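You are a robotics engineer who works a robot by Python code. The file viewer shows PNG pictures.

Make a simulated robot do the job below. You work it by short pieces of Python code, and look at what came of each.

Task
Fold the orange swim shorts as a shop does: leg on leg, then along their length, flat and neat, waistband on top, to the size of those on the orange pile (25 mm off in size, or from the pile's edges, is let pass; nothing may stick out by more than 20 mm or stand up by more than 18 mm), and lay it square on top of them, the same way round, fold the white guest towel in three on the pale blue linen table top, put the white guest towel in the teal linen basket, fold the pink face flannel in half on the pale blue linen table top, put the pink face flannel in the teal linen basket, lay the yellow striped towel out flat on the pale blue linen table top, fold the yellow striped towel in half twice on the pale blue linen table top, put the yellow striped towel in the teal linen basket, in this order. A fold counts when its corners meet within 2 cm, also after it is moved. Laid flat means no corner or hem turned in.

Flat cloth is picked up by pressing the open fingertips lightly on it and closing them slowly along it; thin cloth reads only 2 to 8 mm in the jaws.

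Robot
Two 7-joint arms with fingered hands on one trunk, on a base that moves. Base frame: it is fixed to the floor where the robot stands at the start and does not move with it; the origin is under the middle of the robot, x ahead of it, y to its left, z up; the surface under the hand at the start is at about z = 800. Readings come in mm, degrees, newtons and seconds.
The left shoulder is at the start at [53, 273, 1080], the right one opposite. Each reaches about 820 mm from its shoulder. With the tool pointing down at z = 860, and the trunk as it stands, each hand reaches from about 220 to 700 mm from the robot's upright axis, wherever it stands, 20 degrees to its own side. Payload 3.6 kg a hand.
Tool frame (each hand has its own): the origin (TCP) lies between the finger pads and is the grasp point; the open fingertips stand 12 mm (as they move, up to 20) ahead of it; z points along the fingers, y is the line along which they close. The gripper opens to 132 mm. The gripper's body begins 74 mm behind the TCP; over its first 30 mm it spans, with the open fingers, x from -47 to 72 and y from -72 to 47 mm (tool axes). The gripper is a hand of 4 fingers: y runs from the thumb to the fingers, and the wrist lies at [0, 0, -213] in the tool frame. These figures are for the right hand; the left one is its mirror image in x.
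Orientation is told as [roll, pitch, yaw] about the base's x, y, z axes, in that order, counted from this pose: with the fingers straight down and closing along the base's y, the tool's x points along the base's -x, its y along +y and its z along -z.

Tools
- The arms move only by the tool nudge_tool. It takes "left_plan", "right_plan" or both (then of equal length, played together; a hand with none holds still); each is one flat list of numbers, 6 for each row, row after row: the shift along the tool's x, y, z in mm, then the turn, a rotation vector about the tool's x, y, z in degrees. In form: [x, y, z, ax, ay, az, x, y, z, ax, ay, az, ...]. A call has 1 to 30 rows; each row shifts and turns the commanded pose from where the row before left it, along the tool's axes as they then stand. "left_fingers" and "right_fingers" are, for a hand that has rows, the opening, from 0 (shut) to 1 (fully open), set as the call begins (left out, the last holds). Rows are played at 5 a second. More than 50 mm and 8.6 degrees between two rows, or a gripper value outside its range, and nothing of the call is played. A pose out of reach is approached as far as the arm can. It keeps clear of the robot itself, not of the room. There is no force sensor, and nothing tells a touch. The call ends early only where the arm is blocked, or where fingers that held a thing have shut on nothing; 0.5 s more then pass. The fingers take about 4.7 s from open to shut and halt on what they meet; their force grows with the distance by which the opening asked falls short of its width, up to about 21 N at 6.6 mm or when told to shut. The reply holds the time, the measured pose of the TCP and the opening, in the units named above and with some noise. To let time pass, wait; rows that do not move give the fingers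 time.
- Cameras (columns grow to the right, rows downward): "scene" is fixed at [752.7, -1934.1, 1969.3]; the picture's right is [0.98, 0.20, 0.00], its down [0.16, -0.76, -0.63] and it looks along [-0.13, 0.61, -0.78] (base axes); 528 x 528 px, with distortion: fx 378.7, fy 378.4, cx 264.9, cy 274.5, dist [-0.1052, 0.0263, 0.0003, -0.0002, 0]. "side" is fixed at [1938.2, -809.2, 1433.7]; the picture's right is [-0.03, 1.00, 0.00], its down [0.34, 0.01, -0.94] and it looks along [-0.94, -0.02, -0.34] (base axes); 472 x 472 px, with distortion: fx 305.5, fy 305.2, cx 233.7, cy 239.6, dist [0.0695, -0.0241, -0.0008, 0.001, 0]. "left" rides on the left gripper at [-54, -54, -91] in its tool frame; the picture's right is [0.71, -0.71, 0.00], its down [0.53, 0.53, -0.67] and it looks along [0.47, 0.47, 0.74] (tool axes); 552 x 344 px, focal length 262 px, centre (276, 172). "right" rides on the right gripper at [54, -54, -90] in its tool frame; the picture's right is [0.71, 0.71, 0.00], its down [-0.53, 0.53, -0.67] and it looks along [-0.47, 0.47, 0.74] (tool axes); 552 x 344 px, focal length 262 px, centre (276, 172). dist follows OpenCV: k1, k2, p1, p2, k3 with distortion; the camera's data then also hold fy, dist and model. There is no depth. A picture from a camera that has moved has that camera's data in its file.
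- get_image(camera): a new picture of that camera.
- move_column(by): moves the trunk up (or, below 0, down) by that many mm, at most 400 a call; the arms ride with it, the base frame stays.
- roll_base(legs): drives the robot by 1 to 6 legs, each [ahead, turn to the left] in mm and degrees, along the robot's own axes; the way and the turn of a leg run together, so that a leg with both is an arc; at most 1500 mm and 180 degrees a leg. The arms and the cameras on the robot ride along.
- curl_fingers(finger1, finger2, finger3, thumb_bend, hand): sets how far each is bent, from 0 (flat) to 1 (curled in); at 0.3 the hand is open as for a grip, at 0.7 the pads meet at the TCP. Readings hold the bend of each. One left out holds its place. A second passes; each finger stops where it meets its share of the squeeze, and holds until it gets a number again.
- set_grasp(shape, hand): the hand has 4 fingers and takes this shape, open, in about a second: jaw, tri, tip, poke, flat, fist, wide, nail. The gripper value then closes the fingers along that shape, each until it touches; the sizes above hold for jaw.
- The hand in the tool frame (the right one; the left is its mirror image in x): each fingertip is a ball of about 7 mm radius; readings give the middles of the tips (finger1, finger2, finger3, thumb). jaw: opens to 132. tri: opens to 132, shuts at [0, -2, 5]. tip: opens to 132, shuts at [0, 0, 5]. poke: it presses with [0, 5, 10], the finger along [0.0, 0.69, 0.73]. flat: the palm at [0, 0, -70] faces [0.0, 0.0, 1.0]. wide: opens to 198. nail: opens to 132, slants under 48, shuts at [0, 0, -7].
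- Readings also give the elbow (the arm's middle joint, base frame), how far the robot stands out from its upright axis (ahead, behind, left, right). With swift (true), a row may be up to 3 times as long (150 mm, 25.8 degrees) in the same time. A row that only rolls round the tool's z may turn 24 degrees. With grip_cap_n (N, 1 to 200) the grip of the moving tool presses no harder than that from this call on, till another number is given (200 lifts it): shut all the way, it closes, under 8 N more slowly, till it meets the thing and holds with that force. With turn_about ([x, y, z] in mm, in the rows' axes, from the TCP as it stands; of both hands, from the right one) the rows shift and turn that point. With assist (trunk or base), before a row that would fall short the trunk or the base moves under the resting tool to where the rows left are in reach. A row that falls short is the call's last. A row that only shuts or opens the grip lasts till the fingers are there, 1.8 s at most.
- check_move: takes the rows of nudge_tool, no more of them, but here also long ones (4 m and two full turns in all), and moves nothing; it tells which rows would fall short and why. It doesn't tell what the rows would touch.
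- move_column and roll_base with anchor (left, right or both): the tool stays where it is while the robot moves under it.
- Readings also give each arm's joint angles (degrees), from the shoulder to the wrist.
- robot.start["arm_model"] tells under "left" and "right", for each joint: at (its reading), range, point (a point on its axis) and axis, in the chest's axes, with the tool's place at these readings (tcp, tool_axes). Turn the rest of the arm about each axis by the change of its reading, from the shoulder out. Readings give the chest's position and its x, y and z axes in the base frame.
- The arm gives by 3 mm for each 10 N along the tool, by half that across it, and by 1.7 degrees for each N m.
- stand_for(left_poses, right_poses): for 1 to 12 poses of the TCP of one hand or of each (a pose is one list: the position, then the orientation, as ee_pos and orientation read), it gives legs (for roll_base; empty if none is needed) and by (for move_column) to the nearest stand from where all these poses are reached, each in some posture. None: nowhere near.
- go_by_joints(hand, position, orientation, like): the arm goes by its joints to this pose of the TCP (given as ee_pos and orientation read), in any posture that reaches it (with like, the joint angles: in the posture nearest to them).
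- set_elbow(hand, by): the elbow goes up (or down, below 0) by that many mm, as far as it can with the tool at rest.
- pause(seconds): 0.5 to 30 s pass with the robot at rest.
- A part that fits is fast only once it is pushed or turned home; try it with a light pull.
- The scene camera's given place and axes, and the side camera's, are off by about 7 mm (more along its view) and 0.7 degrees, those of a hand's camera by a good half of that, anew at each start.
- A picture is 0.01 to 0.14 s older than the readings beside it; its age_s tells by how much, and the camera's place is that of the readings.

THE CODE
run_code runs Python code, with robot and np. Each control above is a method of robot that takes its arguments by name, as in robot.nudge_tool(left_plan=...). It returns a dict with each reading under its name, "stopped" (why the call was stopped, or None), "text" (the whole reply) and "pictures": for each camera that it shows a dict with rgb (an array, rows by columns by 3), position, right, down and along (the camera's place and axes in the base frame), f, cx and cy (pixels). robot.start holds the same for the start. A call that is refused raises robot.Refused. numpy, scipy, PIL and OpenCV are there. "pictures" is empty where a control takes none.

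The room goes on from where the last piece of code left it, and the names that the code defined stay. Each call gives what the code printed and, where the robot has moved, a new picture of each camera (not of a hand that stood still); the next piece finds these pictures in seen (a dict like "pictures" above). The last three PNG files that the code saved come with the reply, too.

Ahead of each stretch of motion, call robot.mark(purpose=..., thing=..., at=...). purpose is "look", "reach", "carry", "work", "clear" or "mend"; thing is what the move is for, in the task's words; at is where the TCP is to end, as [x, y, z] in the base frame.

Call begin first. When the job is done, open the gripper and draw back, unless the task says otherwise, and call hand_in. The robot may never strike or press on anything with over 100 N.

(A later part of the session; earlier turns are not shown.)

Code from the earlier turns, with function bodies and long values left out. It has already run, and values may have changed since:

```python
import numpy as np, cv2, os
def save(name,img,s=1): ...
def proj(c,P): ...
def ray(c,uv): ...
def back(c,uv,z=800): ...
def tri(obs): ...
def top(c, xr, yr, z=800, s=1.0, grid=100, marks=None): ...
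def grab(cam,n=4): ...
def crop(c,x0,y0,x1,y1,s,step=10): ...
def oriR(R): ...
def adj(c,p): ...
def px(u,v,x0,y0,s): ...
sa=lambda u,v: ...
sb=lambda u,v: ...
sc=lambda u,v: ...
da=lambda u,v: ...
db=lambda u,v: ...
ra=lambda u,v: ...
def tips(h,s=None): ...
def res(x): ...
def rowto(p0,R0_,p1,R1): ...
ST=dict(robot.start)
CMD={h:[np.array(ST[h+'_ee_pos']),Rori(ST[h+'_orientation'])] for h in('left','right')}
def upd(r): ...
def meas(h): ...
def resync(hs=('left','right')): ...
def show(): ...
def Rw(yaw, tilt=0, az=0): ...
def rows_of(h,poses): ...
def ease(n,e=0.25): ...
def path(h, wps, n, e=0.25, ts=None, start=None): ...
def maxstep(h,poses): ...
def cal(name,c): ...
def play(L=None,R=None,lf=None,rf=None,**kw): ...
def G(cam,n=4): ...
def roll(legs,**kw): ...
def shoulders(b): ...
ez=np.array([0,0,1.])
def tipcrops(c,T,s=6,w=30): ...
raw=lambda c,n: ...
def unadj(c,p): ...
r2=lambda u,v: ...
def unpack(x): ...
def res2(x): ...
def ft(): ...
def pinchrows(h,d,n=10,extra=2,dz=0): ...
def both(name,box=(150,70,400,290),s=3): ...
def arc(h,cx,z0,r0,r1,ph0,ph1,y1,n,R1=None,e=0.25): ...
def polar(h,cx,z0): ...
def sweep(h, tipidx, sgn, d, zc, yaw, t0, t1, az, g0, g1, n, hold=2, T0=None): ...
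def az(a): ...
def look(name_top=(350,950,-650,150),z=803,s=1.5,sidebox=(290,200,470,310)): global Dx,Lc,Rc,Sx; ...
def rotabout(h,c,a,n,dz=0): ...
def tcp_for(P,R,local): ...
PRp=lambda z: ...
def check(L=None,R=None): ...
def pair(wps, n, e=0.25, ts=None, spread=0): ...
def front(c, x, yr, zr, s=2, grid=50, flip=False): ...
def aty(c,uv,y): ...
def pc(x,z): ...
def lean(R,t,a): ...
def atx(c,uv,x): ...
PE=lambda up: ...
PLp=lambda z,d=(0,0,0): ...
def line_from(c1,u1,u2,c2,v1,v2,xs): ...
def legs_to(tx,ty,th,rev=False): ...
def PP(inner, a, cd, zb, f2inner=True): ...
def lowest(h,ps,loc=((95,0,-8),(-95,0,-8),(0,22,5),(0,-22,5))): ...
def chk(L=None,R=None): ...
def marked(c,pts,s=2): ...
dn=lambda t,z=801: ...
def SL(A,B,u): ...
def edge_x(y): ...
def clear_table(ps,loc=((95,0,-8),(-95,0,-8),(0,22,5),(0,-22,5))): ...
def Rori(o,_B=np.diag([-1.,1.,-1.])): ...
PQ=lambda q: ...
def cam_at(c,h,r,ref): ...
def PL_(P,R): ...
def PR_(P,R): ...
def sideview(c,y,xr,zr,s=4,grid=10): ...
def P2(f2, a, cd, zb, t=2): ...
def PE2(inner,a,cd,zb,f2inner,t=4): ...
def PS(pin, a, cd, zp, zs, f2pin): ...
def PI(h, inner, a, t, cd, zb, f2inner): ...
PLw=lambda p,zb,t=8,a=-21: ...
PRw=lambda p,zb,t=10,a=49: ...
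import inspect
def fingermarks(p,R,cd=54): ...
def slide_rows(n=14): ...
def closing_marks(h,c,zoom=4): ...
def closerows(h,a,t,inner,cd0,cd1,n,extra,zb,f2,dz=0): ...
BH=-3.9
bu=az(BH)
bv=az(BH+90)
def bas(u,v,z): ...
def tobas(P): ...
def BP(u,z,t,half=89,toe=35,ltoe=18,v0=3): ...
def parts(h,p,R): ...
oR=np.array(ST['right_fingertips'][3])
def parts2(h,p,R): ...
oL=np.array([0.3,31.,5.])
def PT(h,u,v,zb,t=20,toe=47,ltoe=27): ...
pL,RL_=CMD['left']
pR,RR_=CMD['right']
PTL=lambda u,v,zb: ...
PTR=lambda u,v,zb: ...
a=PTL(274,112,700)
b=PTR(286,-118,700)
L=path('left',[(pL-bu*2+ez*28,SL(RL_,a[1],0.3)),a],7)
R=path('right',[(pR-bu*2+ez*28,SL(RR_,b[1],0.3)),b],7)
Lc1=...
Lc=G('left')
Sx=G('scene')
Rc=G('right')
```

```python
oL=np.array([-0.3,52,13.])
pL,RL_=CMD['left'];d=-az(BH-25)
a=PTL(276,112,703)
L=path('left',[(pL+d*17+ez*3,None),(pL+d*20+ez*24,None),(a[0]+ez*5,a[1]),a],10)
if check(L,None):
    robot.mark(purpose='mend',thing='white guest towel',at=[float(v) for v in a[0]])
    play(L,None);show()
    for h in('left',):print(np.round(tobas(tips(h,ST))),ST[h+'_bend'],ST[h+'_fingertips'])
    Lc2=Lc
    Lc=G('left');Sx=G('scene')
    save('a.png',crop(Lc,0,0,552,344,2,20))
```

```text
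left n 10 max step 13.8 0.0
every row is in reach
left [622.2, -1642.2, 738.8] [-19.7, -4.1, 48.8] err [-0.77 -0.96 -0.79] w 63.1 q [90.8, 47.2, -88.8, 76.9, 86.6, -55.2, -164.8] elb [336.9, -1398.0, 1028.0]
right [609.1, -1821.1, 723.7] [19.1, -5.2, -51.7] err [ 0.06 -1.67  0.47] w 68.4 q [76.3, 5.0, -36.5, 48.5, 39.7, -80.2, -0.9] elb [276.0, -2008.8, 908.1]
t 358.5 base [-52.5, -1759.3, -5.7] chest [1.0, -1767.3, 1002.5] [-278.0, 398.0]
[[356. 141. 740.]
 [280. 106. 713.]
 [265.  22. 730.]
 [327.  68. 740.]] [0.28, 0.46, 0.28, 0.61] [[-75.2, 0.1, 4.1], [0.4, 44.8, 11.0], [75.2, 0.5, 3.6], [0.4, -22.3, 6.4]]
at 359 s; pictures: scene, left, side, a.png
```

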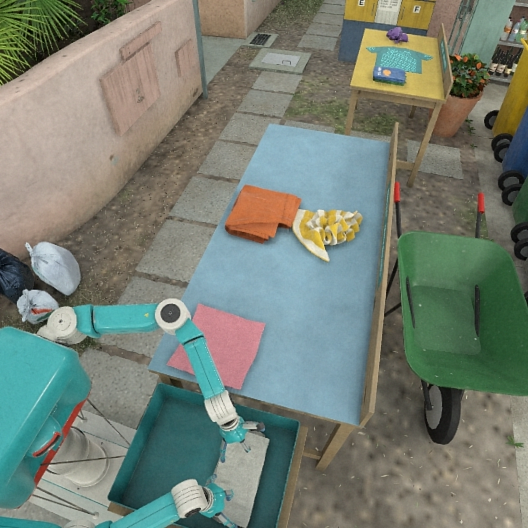

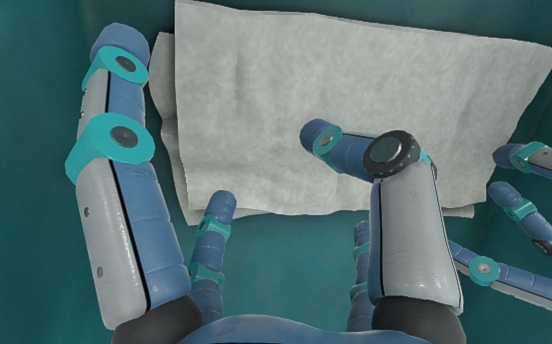

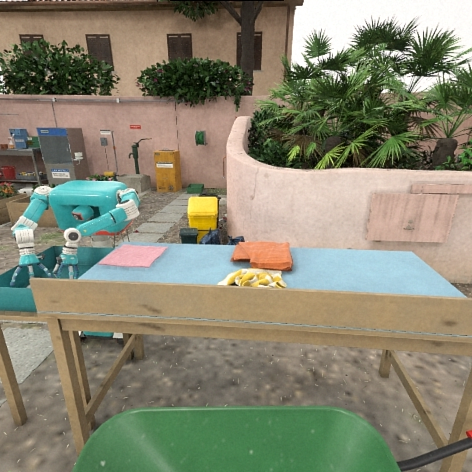

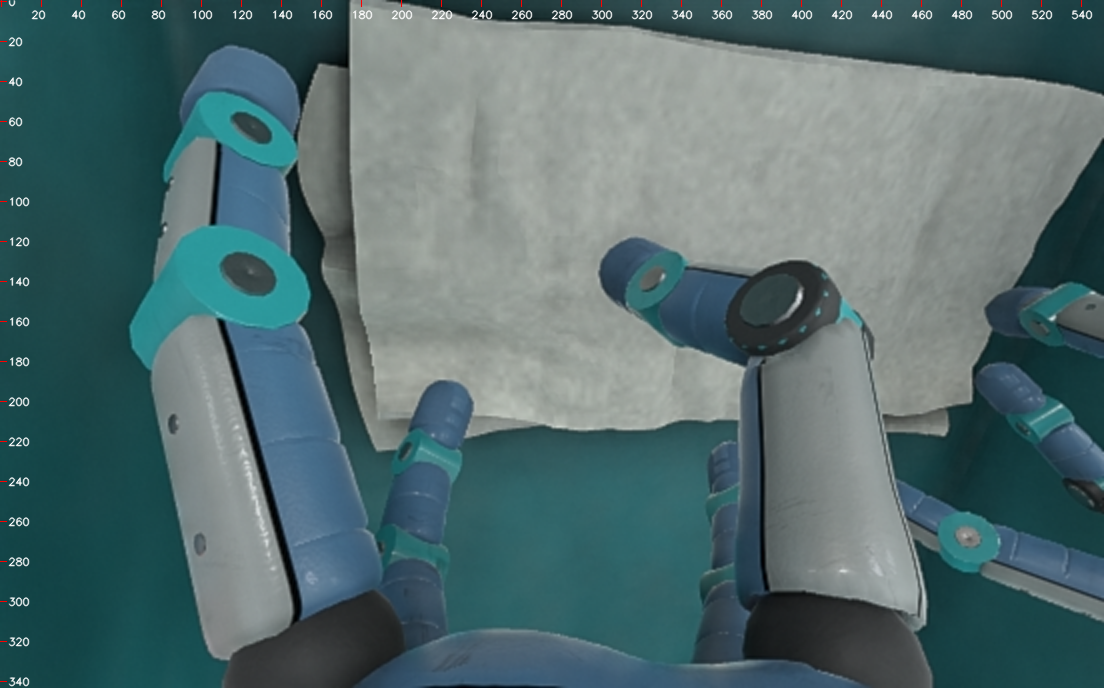

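```python
Lc=G('left',6)
save('a.png',crop(Lc,130,0,300,240,4,10));save('b.png',crop(Lc,420,20,552,240,4,10))
print('top corner',tobas(tri([(Lc1,(223,125)),(Lc,(188,208))])[0]),'fold',tobas(tri([(Lc1,(213,160)),(Lc,(187,224))])[0]))
for z in(666,672,678,684):
    print(z,np.round(tobas(back(Lc,[(188,208),(187,224),(159,31),(175,0),(486,200),(473,204),(473,216),(551,48)],z))[:,:2]).tolist())
```

```text
top corner [258.6  127.93 686.41] fold [240.85 130.67 679.21]
666 [[246.0, 132.0], [232.0, 133.0], [365.0, 143.0], [381.0, 133.0], [247.0, -148.0], [243.0, -134.0], [229.0, -141.0], [382.0, -141.0]]
672 [[250.0, 131.0], [236.0, 133.0], [364.0, 141.0], [380.0, 132.0], [251.0, -139.0], [247.0, -126.0], [233.0, -133.0], [381.0, -132.0]]
678 [[254.0, 130.0], [240.0, 132.0], [364.0, 140.0], [379.0, 131.0], [254.0, -130.0], [251.0, -118.0], [237.0, -124.0], [380.0, -124.0]]
684 [[258.0, 130.0], [245.0, 131.0], [364.0, 139.0], [378.0, 131.0], [258.0, -122.0], [254.0, -110.0], [242.0, -116.0], [380.0, -116.0]]
at 359 s; pictures: a.png, b.png
```

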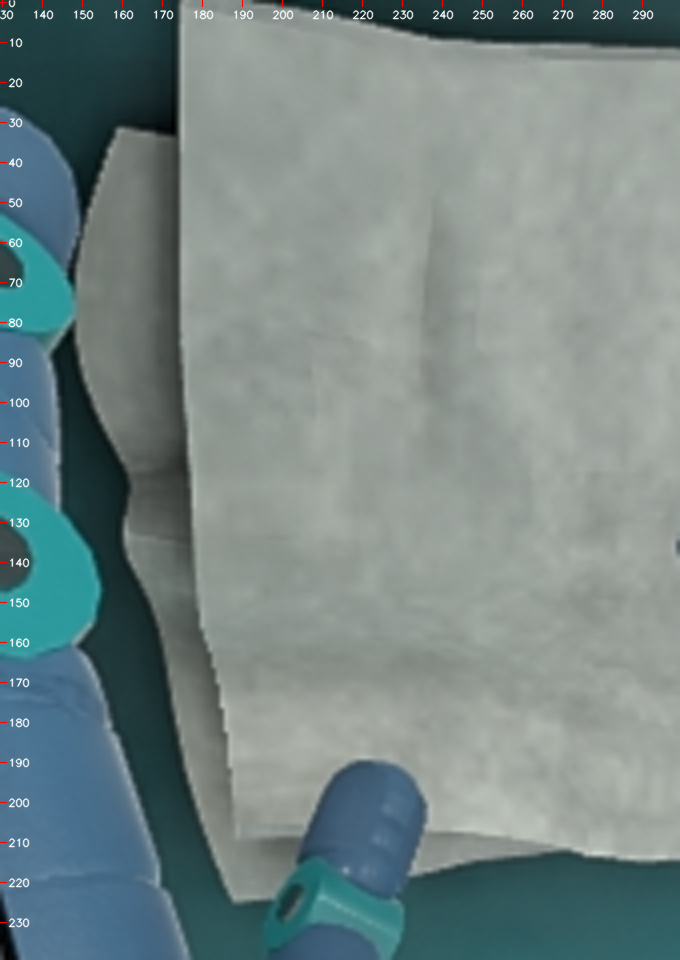

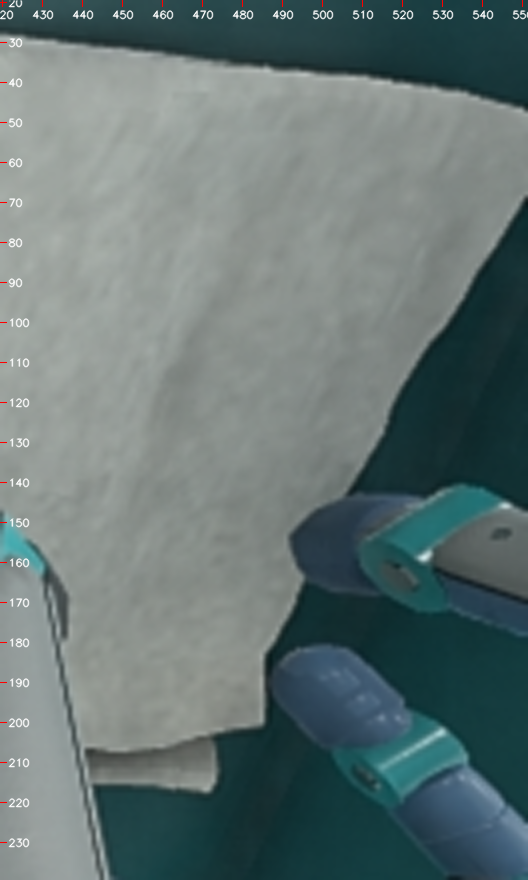

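```python
robot.mark(purpose='work',thing='white guest towel',at=[float(v) for v in PTR(272,-124,673)[0]])
upd(robot.curl_fingers(finger2=0.5,hand='left'))
print(ST['left_fingertips'],ST['left_bend'])
oL=np.array(ST['left_fingertips'][1])
L=path('left',[PTL(274,115,693),PTL(268,119,679),PTL(262,122,671.5)],8,e=0.3);R=path('right',[PTR(287,-118,693),PTR(281,-121,680),PTR(274,-124,672)],8,e=0.3)
L+=[L[-1]];R+=[R[-1]]
print(parts2('left',*L[-1]),parts2('right',*R[-1]))
if abs(oL[2]-5)<3 and check(L,R):
    play(L,R);show()
    for h in('left','right'):print(np.round(tobas(tips(h,ST))),ST[h+'_bend'],ST[h+'_fingertips'])
    Lc=G('left');Rc=G('right');Sx=G('scene')
    save('a.png',np.vstack([crop(Lc,0,0,552,344,2,20),crop(Rc,0,0,552,344,2,20)]))
```

```text
[[-75.2, 0.1, 4.1], [0.0, 39.8, 5.9], [75.2, 0.5, 3.6], [0.4, -22.3, 6.4]] [0.28, 0.5, 0.28, 0.61]
{'f1': [336.0, 159.0, 699.0], 'f2': [262.0, 122.0, 678.0], 'f3': [245.0, 39.0, 688.0], 'th': [308.0, 85.0, 699.0], 'cam': [334.0, 124.0, 804.0], 'body': [267.0, 111.0, 767.0], 'body2': [254.0, 117.0, 804.0], 'wr': [224.0, 131.0, 898.0]} {'f1': [248.0, -46.0, 685.0], 'f2': [307.0, -92.0, 695.0], 'f3': [348.0, -157.0, 698.0], 'th': [274.0, -124.0, 679.0], 'cam': [196.0, -111.0, 757.0], 'body': [274.0, -113.0, 765.0], 'body2': [262.0, -119.0, 802.0], 'wr': [231.0, -135.0, 895.0]}
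left n 9 max step 7.6 0.0
right n 9 max step 5.1 0.0
every row is in reach
left [602.8, -1624.7, 696.8] [-19.6, -4.0, 48.7] err [-0.73 -1.19 -0.56] w 63.1 q [86.3, 49.4, -90.0, 81.5, 81.5, -51.3, -161.4] elb [329.9, -1379.9, 1008.1]
right [596.7, -1826.7, 694.8] [19.0, -5.2, -51.7] err [ 0.04 -2.1  -0.43] w 68.0 q [71.6, 5.7, -37.6, 52.6, 37.9, -79.3, 0.2] elb [267.1, -2019.1, 884.2]
t 362.6 base [-52.5, -1759.3, -5.7] chest [0.8, -1767.2, 1002.6] [-278.0, 398.0]
[[336. 157. 698.]
 [263. 121. 679.]
 [244.  38. 688.]
 [307.  84. 698.]] [0.28, 0.51, 0.28, 0.61] [[-75.2, 0.1, 4.1], [-0.6, 38.5, 5.4], [75.2, 0.5, 3.6], [0.4, -22.3, 6.4]]
[[ 248.  -48.  685.]
 [ 307.  -94.  694.]
 [ 349. -159.  698.]
 [ 274. -126.  679.]] [0.28, 0.66, 0.27, 0.53] [[74.9, 0.4, 3.6], [-0.4, 13.4, 5.0], [-76.2, 0.1, 4.3], [0.0, -34.4, 4.8]]
at 363 s; pictures: scene, right, left, side, a.png
```

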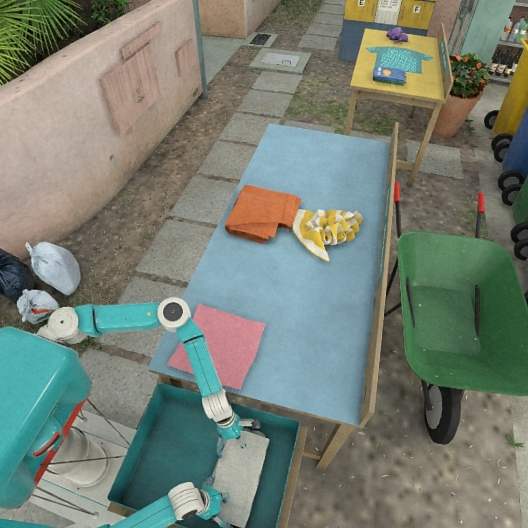

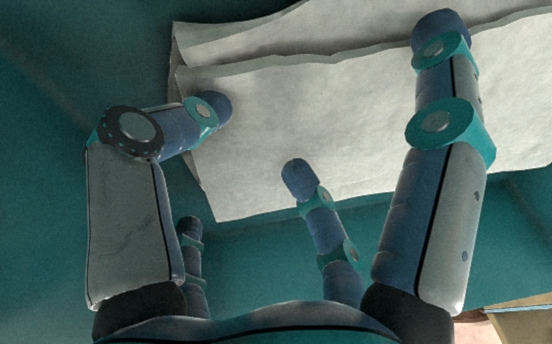

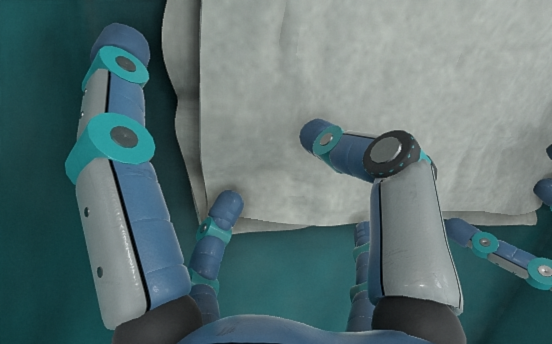

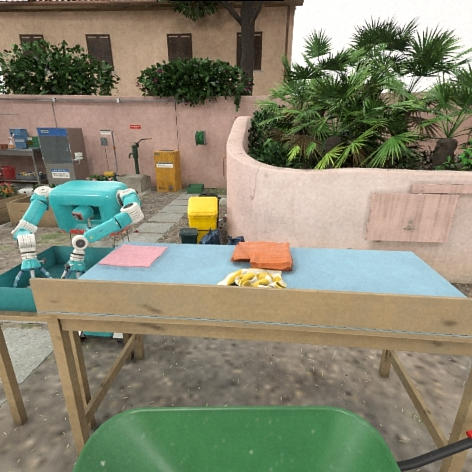

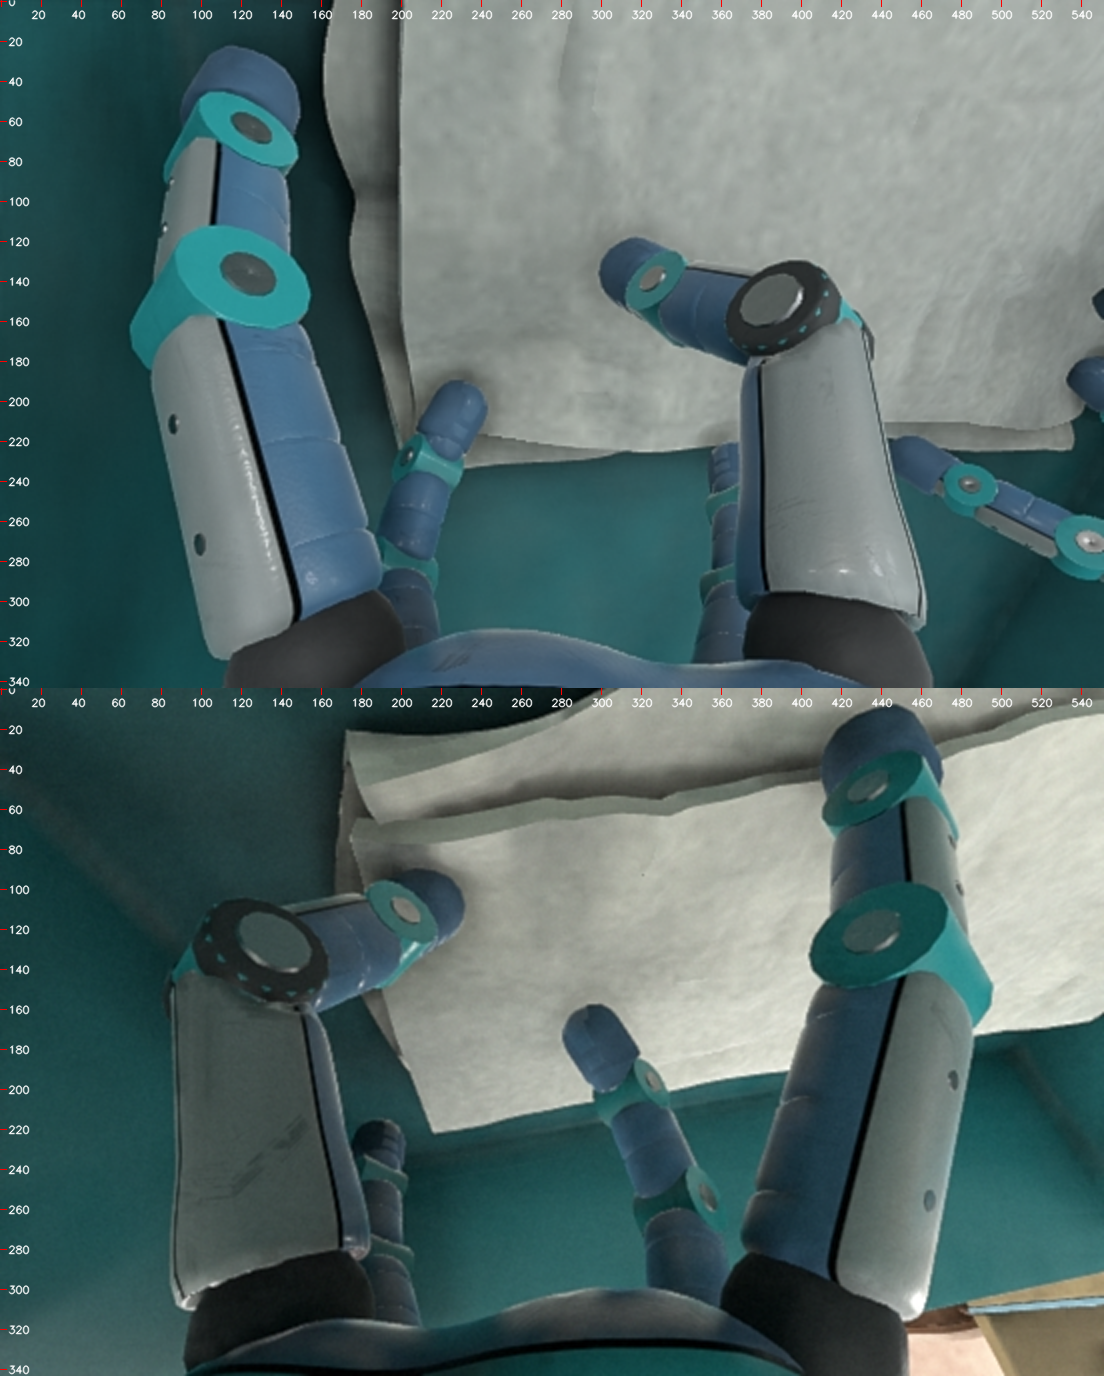

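```python
for z in (664,668,672,676,680):
    print(z,'R',np.round(tobas(back(Rc,[(177,68),(173,21),(184,47),(215,222),(330,58),(300,0),(540,14)],z))[:,:2]).tolist(),'L',np.round(tobas(back(Lc,[(207,212),(204,236),(260,220),(260,231),(535,210),(535,223)],z))[:,:2]).tolist())
save('a.png',crop(Sx,190,400,280,528,8,10))
```

```text
664 R [[264.0, -139.0], [246.0, -134.0], [256.0, -133.0], [432.0, -159.0], [268.0, -76.0], [244.0, -90.0], [258.0, 13.0]] L [[247.0, 132.0], [230.0, 134.0], [240.0, 99.0], [231.0, 99.0], [240.0, -130.0], [227.0, -138.0]]
668 R [[261.0, -137.0], [244.0, -133.0], [253.0, -132.0], [422.0, -157.0], [265.0, -77.0], [242.0, -91.0], [256.0, 7.0]] L [[250.0, 132.0], [233.0, 134.0], [243.0, 100.0], [235.0, 100.0], [243.0, -123.0], [230.0, -131.0]]
672 R [[258.0, -136.0], [242.0, -132.0], [251.0, -131.0], [412.0, -155.0], [262.0, -79.0], [240.0, -92.0], [253.0, 2.0]] L [[253.0, 132.0], [236.0, 134.0], [246.0, 101.0], [238.0, 100.0], [245.0, -115.0], [233.0, -123.0]]
676 R [[255.0, -135.0], [240.0, -131.0], [248.0, -131.0], [401.0, -153.0], [259.0, -80.0], [237.0, -93.0], [250.0, -3.0]] L [[255.0, 132.0], [239.0, 134.0], [249.0, 102.0], [241.0, 101.0], [248.0, -108.0], [236.0, -116.0]]
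680 R [[253.0, -134.0], [238.0, -130.0], [246.0, -130.0], [391.0, -151.0], [256.0, -82.0], [235.0, -94.0], [248.0, -9.0]] L [[258.0, 131.0], [242.0, 133.0], [251.0, 102.0], [244.0, 102.0], [251.0, -101.0], [239.0, -108.0]]
at 363 s; pictures: a.png
```

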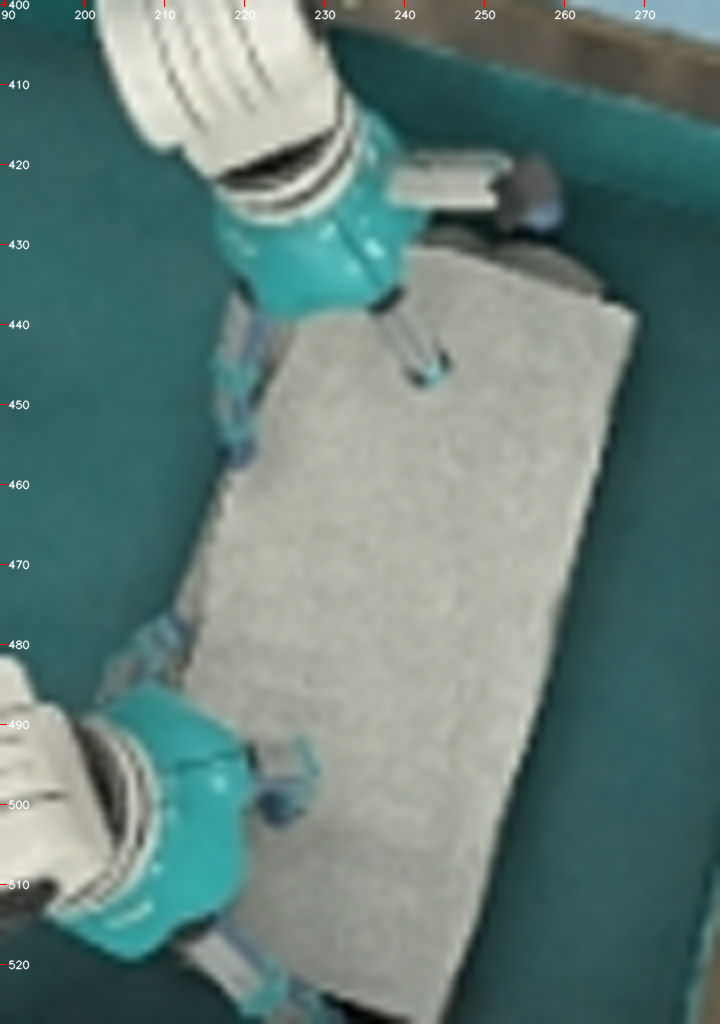

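```python
pL,RL_=CMD['left'];pR,RR_=CMD['right']
L=path('left',[(pL+ez*50-bv*14-bu*6,None)],5);R=path('right',[(pR+ez*50+bv*6-bu*6,None)],5)
robot.mark(purpose='clear',thing='white guest towel',at=[float(v) for v in R[-1][0]])
play(L,R);show()
Lc3=Lc;Rc3=Rc
Lc=G('left');Rc=G('right');Sx=G('scene')
save('a.png',np.vstack([crop(Lc,0,0,552,344,2,20),crop(Rc,0,0,552,344,2,20)]))
```

```text
left [595.9, -1638.1, 746.4] [-19.7, -3.9, 48.6] err [-0.69 -1.03 -0.96] w 63.1 q [90.4, 51.4, -87.5, 85.9, 83.2, -56.6, -159.3] elb [329.0, -1376.8, 1033.1]
right [590.3, -1820.0, 744.9] [19.3, -5.3, -51.8] err [-0.79 -1.79 -0.33] w 68.3 q [74.0, 7.2, -36.0, 59.1, 38.9, -86.5, 3.2] elb [274.0, -2024.1, 898.0]
t 364.1 base [-52.5, -1759.3, -5.7] chest [1.1, -1767.3, 1002.5] [-278.0, 398.0]
at 364 s; pictures: scene, right, left, side, a.png
```

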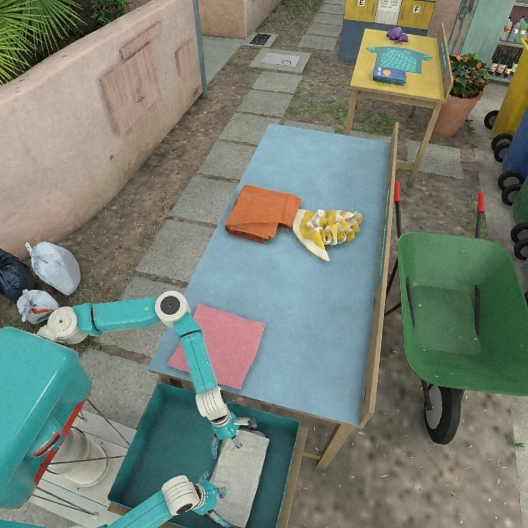

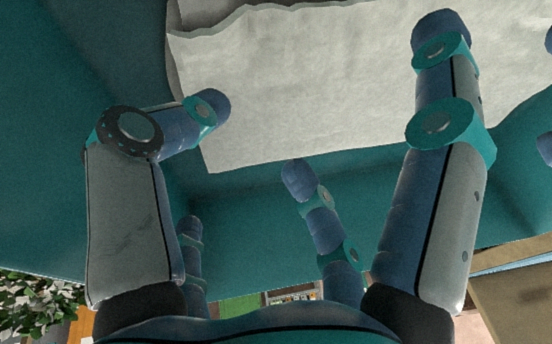

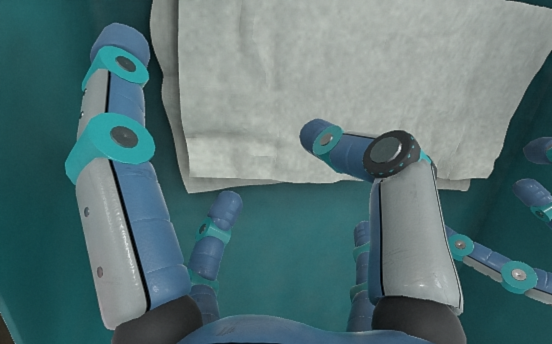

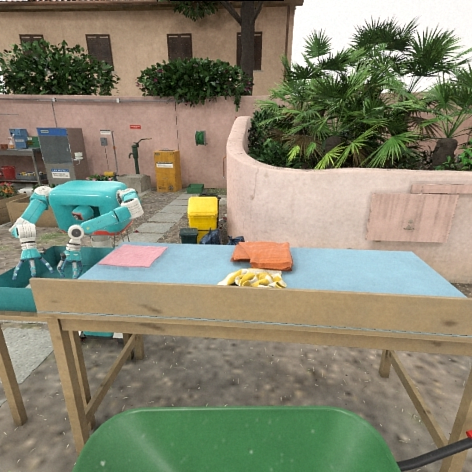

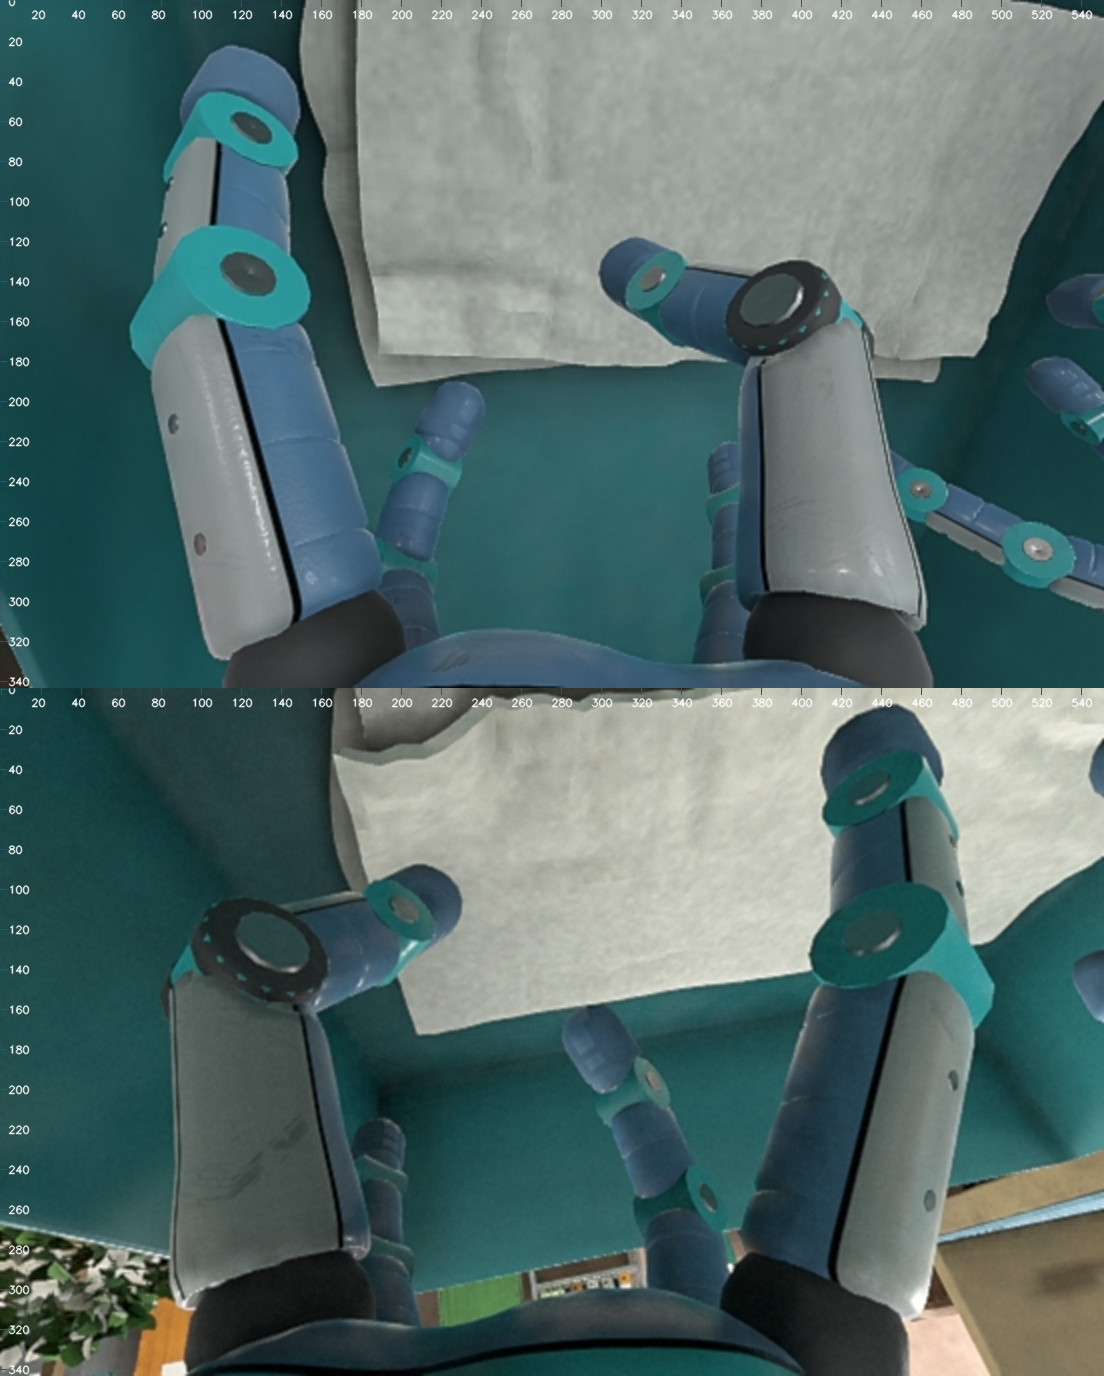

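```python
for z in (670,674,678,682):
    print(z,'L',np.round(tobas(back(Lc,[(189,175),(188,192),(487,177),(469,179),(467,190)],z))[:,:2]).tolist(),'R',np.round(tobas(back(Rc,[(166,33)],z))[:,:2]).tolist())
save('a.png',crop(Lc,150,120,270,210,8,10));save('b.png',crop(Lc,420,130,530,210,8,10))
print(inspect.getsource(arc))
```

```text
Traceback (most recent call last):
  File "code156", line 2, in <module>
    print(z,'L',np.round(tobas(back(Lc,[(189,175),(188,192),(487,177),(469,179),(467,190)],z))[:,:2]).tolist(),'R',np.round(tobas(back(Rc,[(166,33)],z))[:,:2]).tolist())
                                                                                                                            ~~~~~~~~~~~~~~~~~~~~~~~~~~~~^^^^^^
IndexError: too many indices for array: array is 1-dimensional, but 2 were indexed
at 364 s; pictures: none, as the robot has not moved
```

```python
for z in (670,674,678,682):
    print(z,'L',np.round(tobas(back(Lc,[(189,175),(188,192),(487,177),(469,179),(467,190)],z))[:,:2]).tolist(),'R',np.round(tobas(back(Rc,[(166,33)],z))[:2]).tolist())
save('a.png',crop(Lc,150,120,270,210,8,10));save('b.png',crop(Lc,420,130,530,210,8,10))
```

```text
670 L [[245.0, 133.0], [231.0, 134.0], [242.0, -139.0], [240.0, -119.0], [229.0, -123.0]] R [269.0, -143.0]
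674 L [[247.0, 132.0], [233.0, 134.0], [244.0, -134.0], [242.0, -114.0], [231.0, -117.0]] R [266.0, -142.0]
678 L [[249.0, 132.0], [236.0, 133.0], [246.0, -128.0], [244.0, -109.0], [233.0, -112.0]] R [264.0, -141.0]
682 L [[251.0, 132.0], [238.0, 133.0], [248.0, -123.0], [246.0, -104.0], [235.0, -107.0]] R [262.0, -140.0]
at 364 s; pictures: a.png, b.png
```

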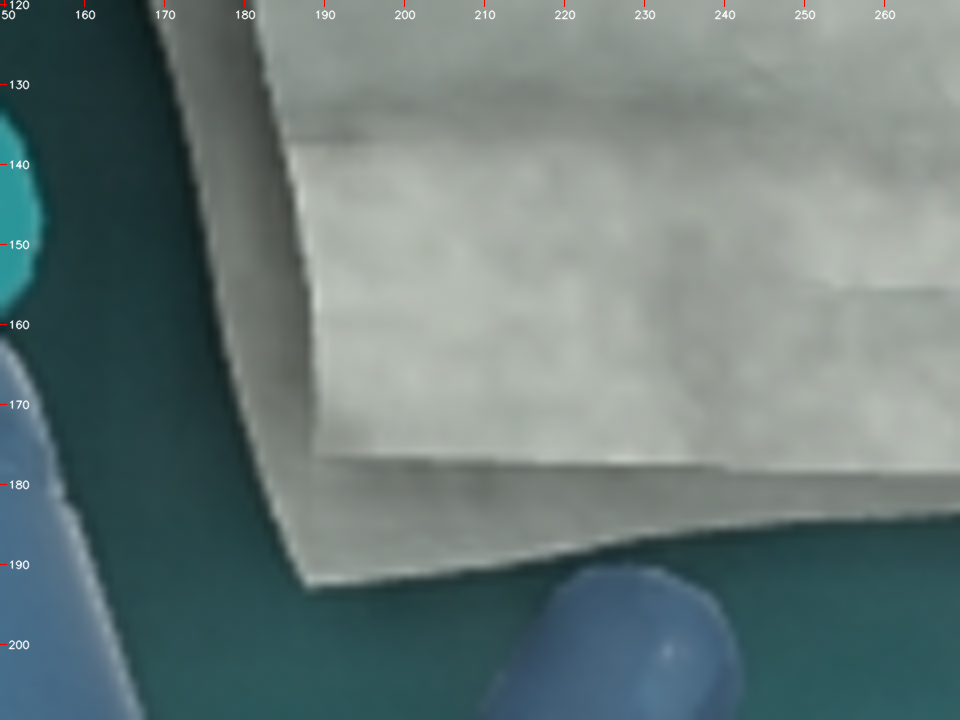

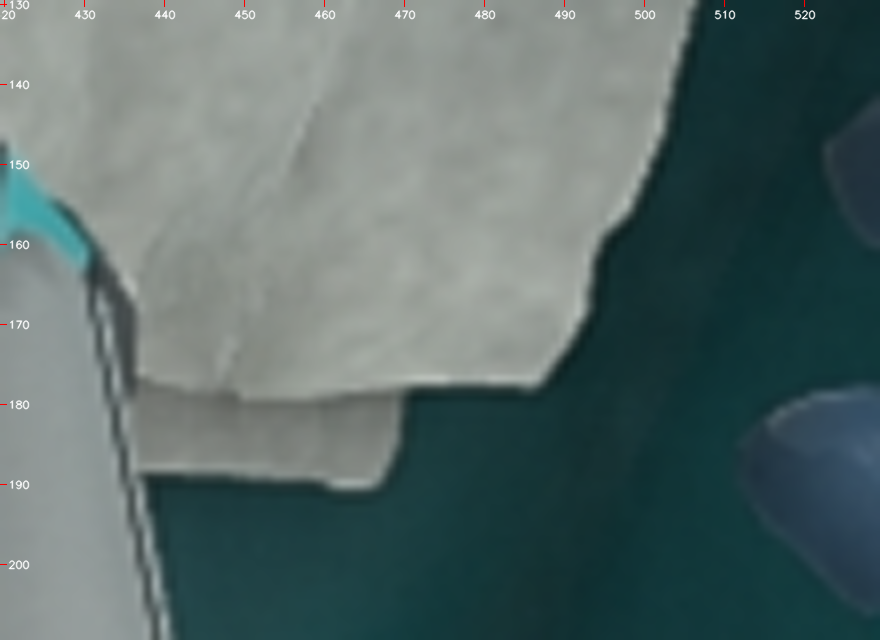

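```python
a=(bas(225,95,835),Rw(BH+70));b=(bas(225,-75,835),Rw(BH-72))
pL,RL_=CMD['left'];pR,RR_=CMD['right']
L=path('left',[(pL+ez*50-bu*15,SL(RL_,a[1],0.35)),a],8);R=path('right',[(pR+ez*50-bu*15,SL(RR_,b[1],0.35)),b],8)
print(parts2('left',*a),parts2('right',*b))
if check(L,R):
    robot.mark(purpose='clear',thing='white guest towel',at=[float(v) for v in R[-1][0]])
    play(L,R);show()
    Lc4=Lc;Rc4=Rc
    Lc=G('left');Rc=G('right');Sx=G('scene',8)
    save('a.png',np.vstack([crop(Lc,0,0,552,344,2,20),crop(Rc,0,0,552,344,2,20)]))
    save('b.png',crop(Sx,180,410,290,528,9,10))
```

```text
{'f1': [251.0, 166.0, 831.0], 'f2': [188.0, 109.0, 830.0], 'f3': [199.0, 25.0, 831.0], 'th': [246.0, 87.0, 829.0], 'cam': [294.0, 127.0, 925.0], 'body': [225.0, 95.0, 909.0], 'body2': [225.0, 95.0, 949.0], 'wr': [225.0, 95.0, 1048.0]} {'f1': [202.0, -4.0, 831.0], 'f2': [238.0, -71.0, 830.0], 'f3': [249.0, -147.0, 831.0], 'th': [191.0, -87.0, 830.0], 'cam': [157.0, -40.0, 925.0], 'body': [225.0, -75.0, 909.0], 'body2': [225.0, -75.0, 949.0], 'wr': [225.0, -75.0, 1048.0]}
left n 8 max step 21.5 4.0
right n 8 max step 22.9 4.6
every row is in reach
left [538.1, -1624.6, 834.6] [-0.1, -0.1, 65.8] err [-0.84 -1.08 -0.4 ] w 63.1 q [101.1, 51.4, -85.8, 84.0, 102.2, -82.8, -146.2] elb [327.2, -1394.1, 1087.0]
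right [526.9, -1794.7, 834.6] [-0.5, 0.2, -75.7] err [-0.48 -1.57 -0.4 ] w 68.3 q [88.6, -0.2, -28.1, 47.8, 44.5, -112.1, 29.1] elb [283.0, -1966.0, 970.1]
t 366.3 base [-52.5, -1759.3, -5.7] chest [0.9, -1767.5, 1003.2] [-278.0, 398.0]
at 366 s; pictures: scene, right, left, side, a.png, b.png
```

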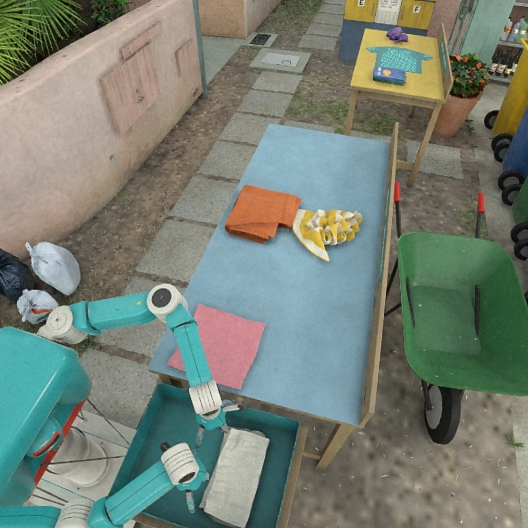

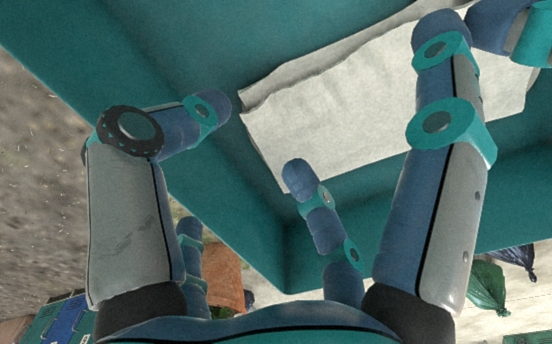

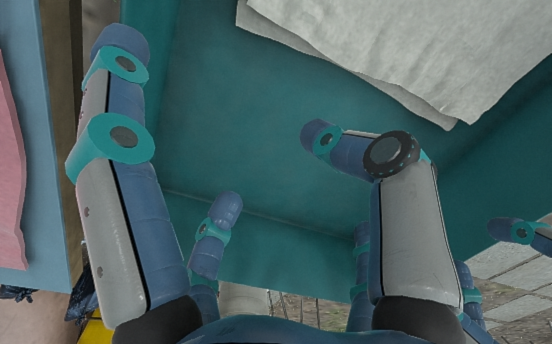

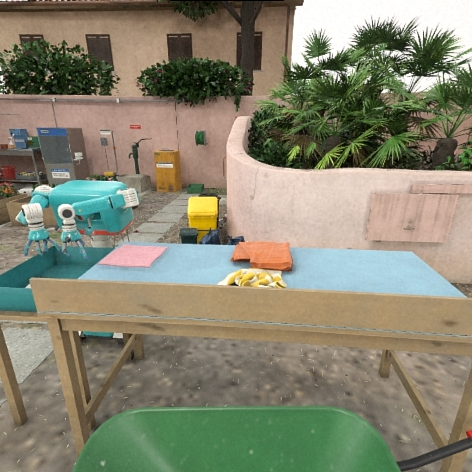

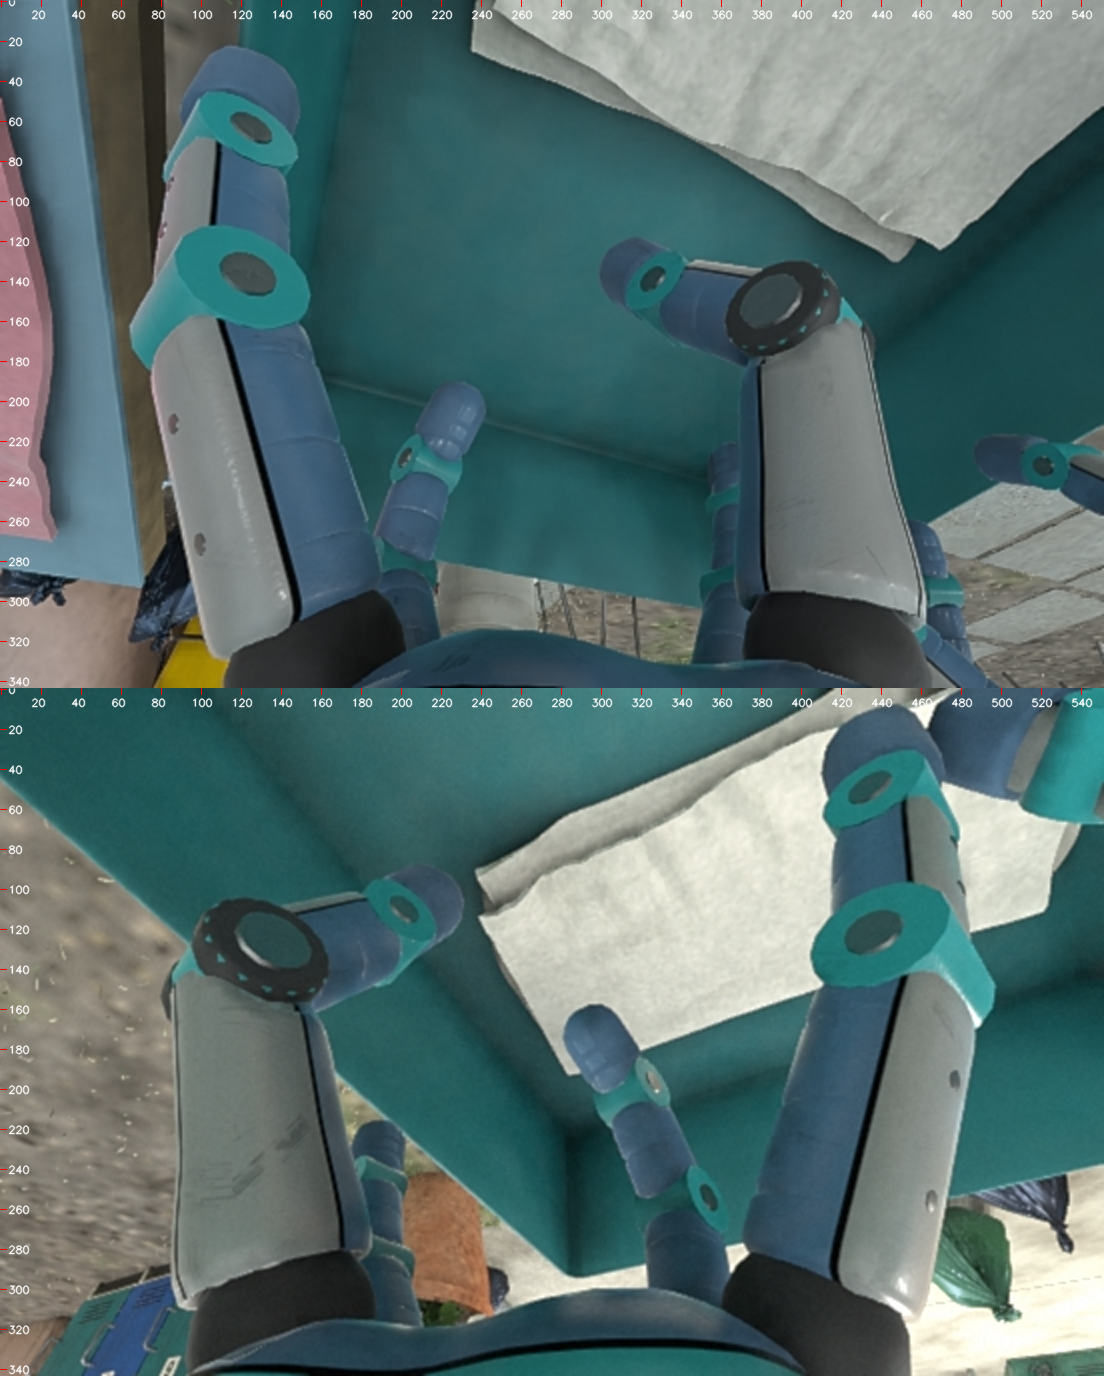

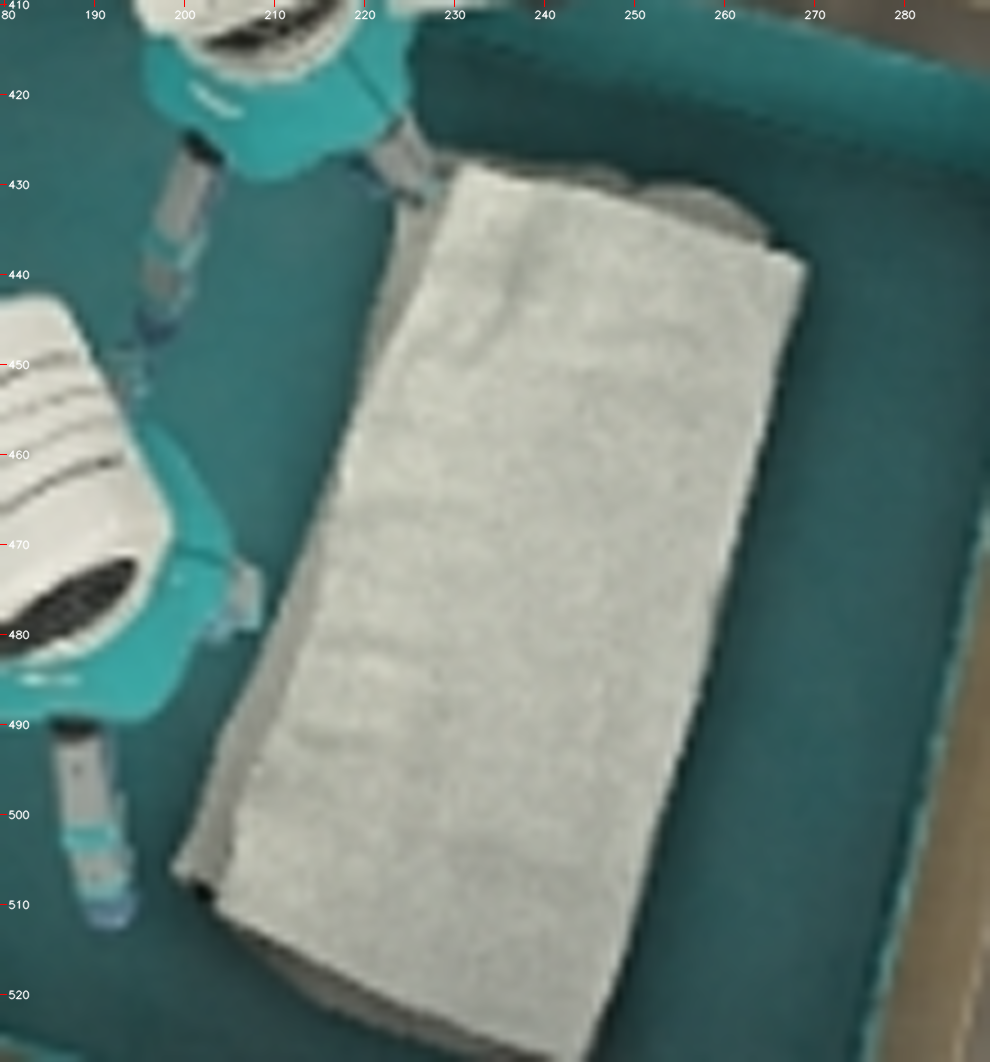

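```python
print('R top corner',tobas(tri([(Rc4,(166,33)),(Rc,(239,113))])[0]),tri([(Rc4,(166,33)),(Rc,(239,113))])[1])
print('R fold',tobas(tri([(Rc3,(173,21)),(Rc,(238,91))])[0]))
print('L fold',tobas(tri([(Lc4,(188,192)),(Lc,(235,25))])[0]))
print('scene',np.round(tobas(back(Sx,[(203.5,510.2),(230.3,427.8)],680)),1),np.round(tobas(back(Sx,[(198.7,506.3),(225,426)],672)),1))
def PM(h,u,v,zb,t=9,toe=30,ltoe=15,yU=10):
    # upper (inner) fingertip at (u,v), bottom zb
    if h=='left':R=lean(Rw(BH-toe+90),t,BH-ltoe);return (tcp_for(bas(u,v,zb+7),R,[0,-yU,5]),R)
    R=lean(Rw(BH+toe-90),t,BH+ltoe);return (tcp_for(bas(u,v,zb+7),R,[0,yU,5]),R)
for t in (6,9,12):
    a=PM('left',273,98,815,t=t,toe=27);b=PM('right',284,-103,815,t=t,toe=33);print(t);check([a],[b])
```

```text
R top corner [ 256.49 -137.19  689.57] [0.8, 0.8]
R fold [ 242.41 -132.01  670.4 ]
L fold [228.28 135.93 664.05]
scene [[ 262.7 -130.5  680. ]
 [ 262.6  126.   680. ]] [[ 243.9 -124.1  672. ]
 [ 242.4  128.8  672. ]]
6
left n 1 max step 40.4 9.2
STEP TOO LONG
right n 1 max step 61.0 16.1
STEP TOO LONG
every row is in reach
9
left n 1 max step 40.4 11.4
STEP TOO LONG
right n 1 max step 61.0 17.5
STEP TOO LONG
every row is in reach
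12
left n 1 max step 40.4 13.9
STEP TOO LONG
right n 1 max step 61.0 19.2
STEP TOO LONG
every row is in reach
at 366 s; pictures: scene, side
```

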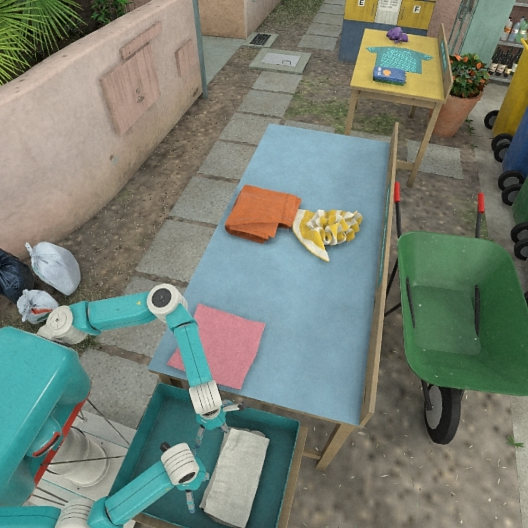

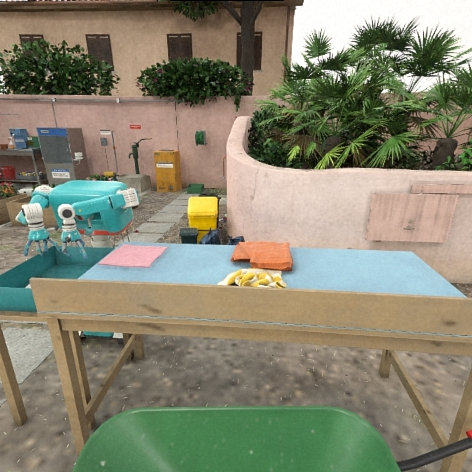

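```python
PML=lambda u,v,zb,t=9:PM('left',u,v,zb,t=t,toe=27)
PMR=lambda u,v,zb,t=9:PM('right',u,v,zb,t=t,toe=33)
a=PML(274,99,810);b=PMR(283,-104,810)
robot.mark(purpose='mend',thing='white guest towel',at=[float(v) for v in b[0]-ez*105])
upd(robot.curl_fingers(finger2=0.55,thumb_bend=0.68,hand='left'))
upd(robot.curl_fingers(finger2=0.68,thumb_bend=0.55,hand='right'))
L=path('left',[a],6);R=path('right',[b],6)
print(parts2('left',*a),parts2('right',*b))
if check(L,R):
    play(L,R)
    r=upd(robot.move_column(by=-108));resync();show()
    for h in('left','right'):print(np.round(tobas(tips(h,ST))),ST[h+'_bend'],ST[h+'_fingertips'])
    Lc5=Lc;Rc5=Rc
    Lc=G('left');Rc=G('right');Sx=G('scene')
    save('a.png',np.vstack([crop(Lc,0,0,552,344,2,20),crop(Rc,0,0,552,344,2,20)]))
```

```text
{'f1': [299.0, 171.0, 819.0], 'f2': [238.0, 117.0, 811.0], 'f3': [231.0, 37.0, 814.0], 'th': [274.0, 100.0, 817.0], 'cam': [323.0, 131.0, 919.0], 'body': [253.0, 107.0, 893.0], 'body2': [247.0, 108.0, 933.0], 'wr': [232.0, 112.0, 1031.0]} {'f1': [234.0, -46.0, 813.0], 'f2': [283.0, -105.0, 817.0], 'f3': [316.0, -173.0, 820.0], 'th': [250.0, -127.0, 811.0], 'cam': [186.0, -97.0, 899.0], 'body': [263.0, -113.0, 894.0], 'body2': [257.0, -114.0, 933.0], 'wr': [242.0, -118.0, 1031.0]}
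left n 6 max step 8.3 2.2
right n 6 max step 11.9 3.4
every row is in reach
left [577.2, -1618.7, 711.9] [-9.0, -1.8, 59.1] err [0. 0. 0.] w 60.7 q [85.1, 50.9, -53.6, 89.3, 77.1, -94.1, -151.9] elb [350.0, -1374.0, 879.9]
right [572.9, -1832.1, 715.0] [8.7, -2.7, -60.8] err [0. 0. 0.] w 66.4 q [85.6, 3.8, -21.0, 61.3, 31.3, -111.3, 9.4] elb [303.9, -1995.2, 815.0]
t 372.4 base [-52.5, -1759.3, -5.7] chest [20.7, -1769.0, 894.2] [-170.0, 506.0]
[[298. 169. 710.]
 [236. 115. 702.]
 [229.  36. 706.]
 [273.  98. 708.]] [0.28, 0.55, 0.28, 0.68] [[-75.2, 0.1, 4.1], [0.8, 30.7, 5.0], [75.2, 0.5, 3.6], [-0.8, -9.9, 5.5]]
[[ 233.  -48.  708.]
 [ 282. -106.  711.]
 [ 315. -174.  714.]
 [ 249. -128.  706.]] [0.28, 0.68, 0.27, 0.55] [[74.9, 0.4, 3.6], [-0.6, 9.8, 5.4], [-76.2, 0.1, 4.3], [-0.8, -30.9, 4.7]]
at 372 s; pictures: scene, right, left, side, a.png
```

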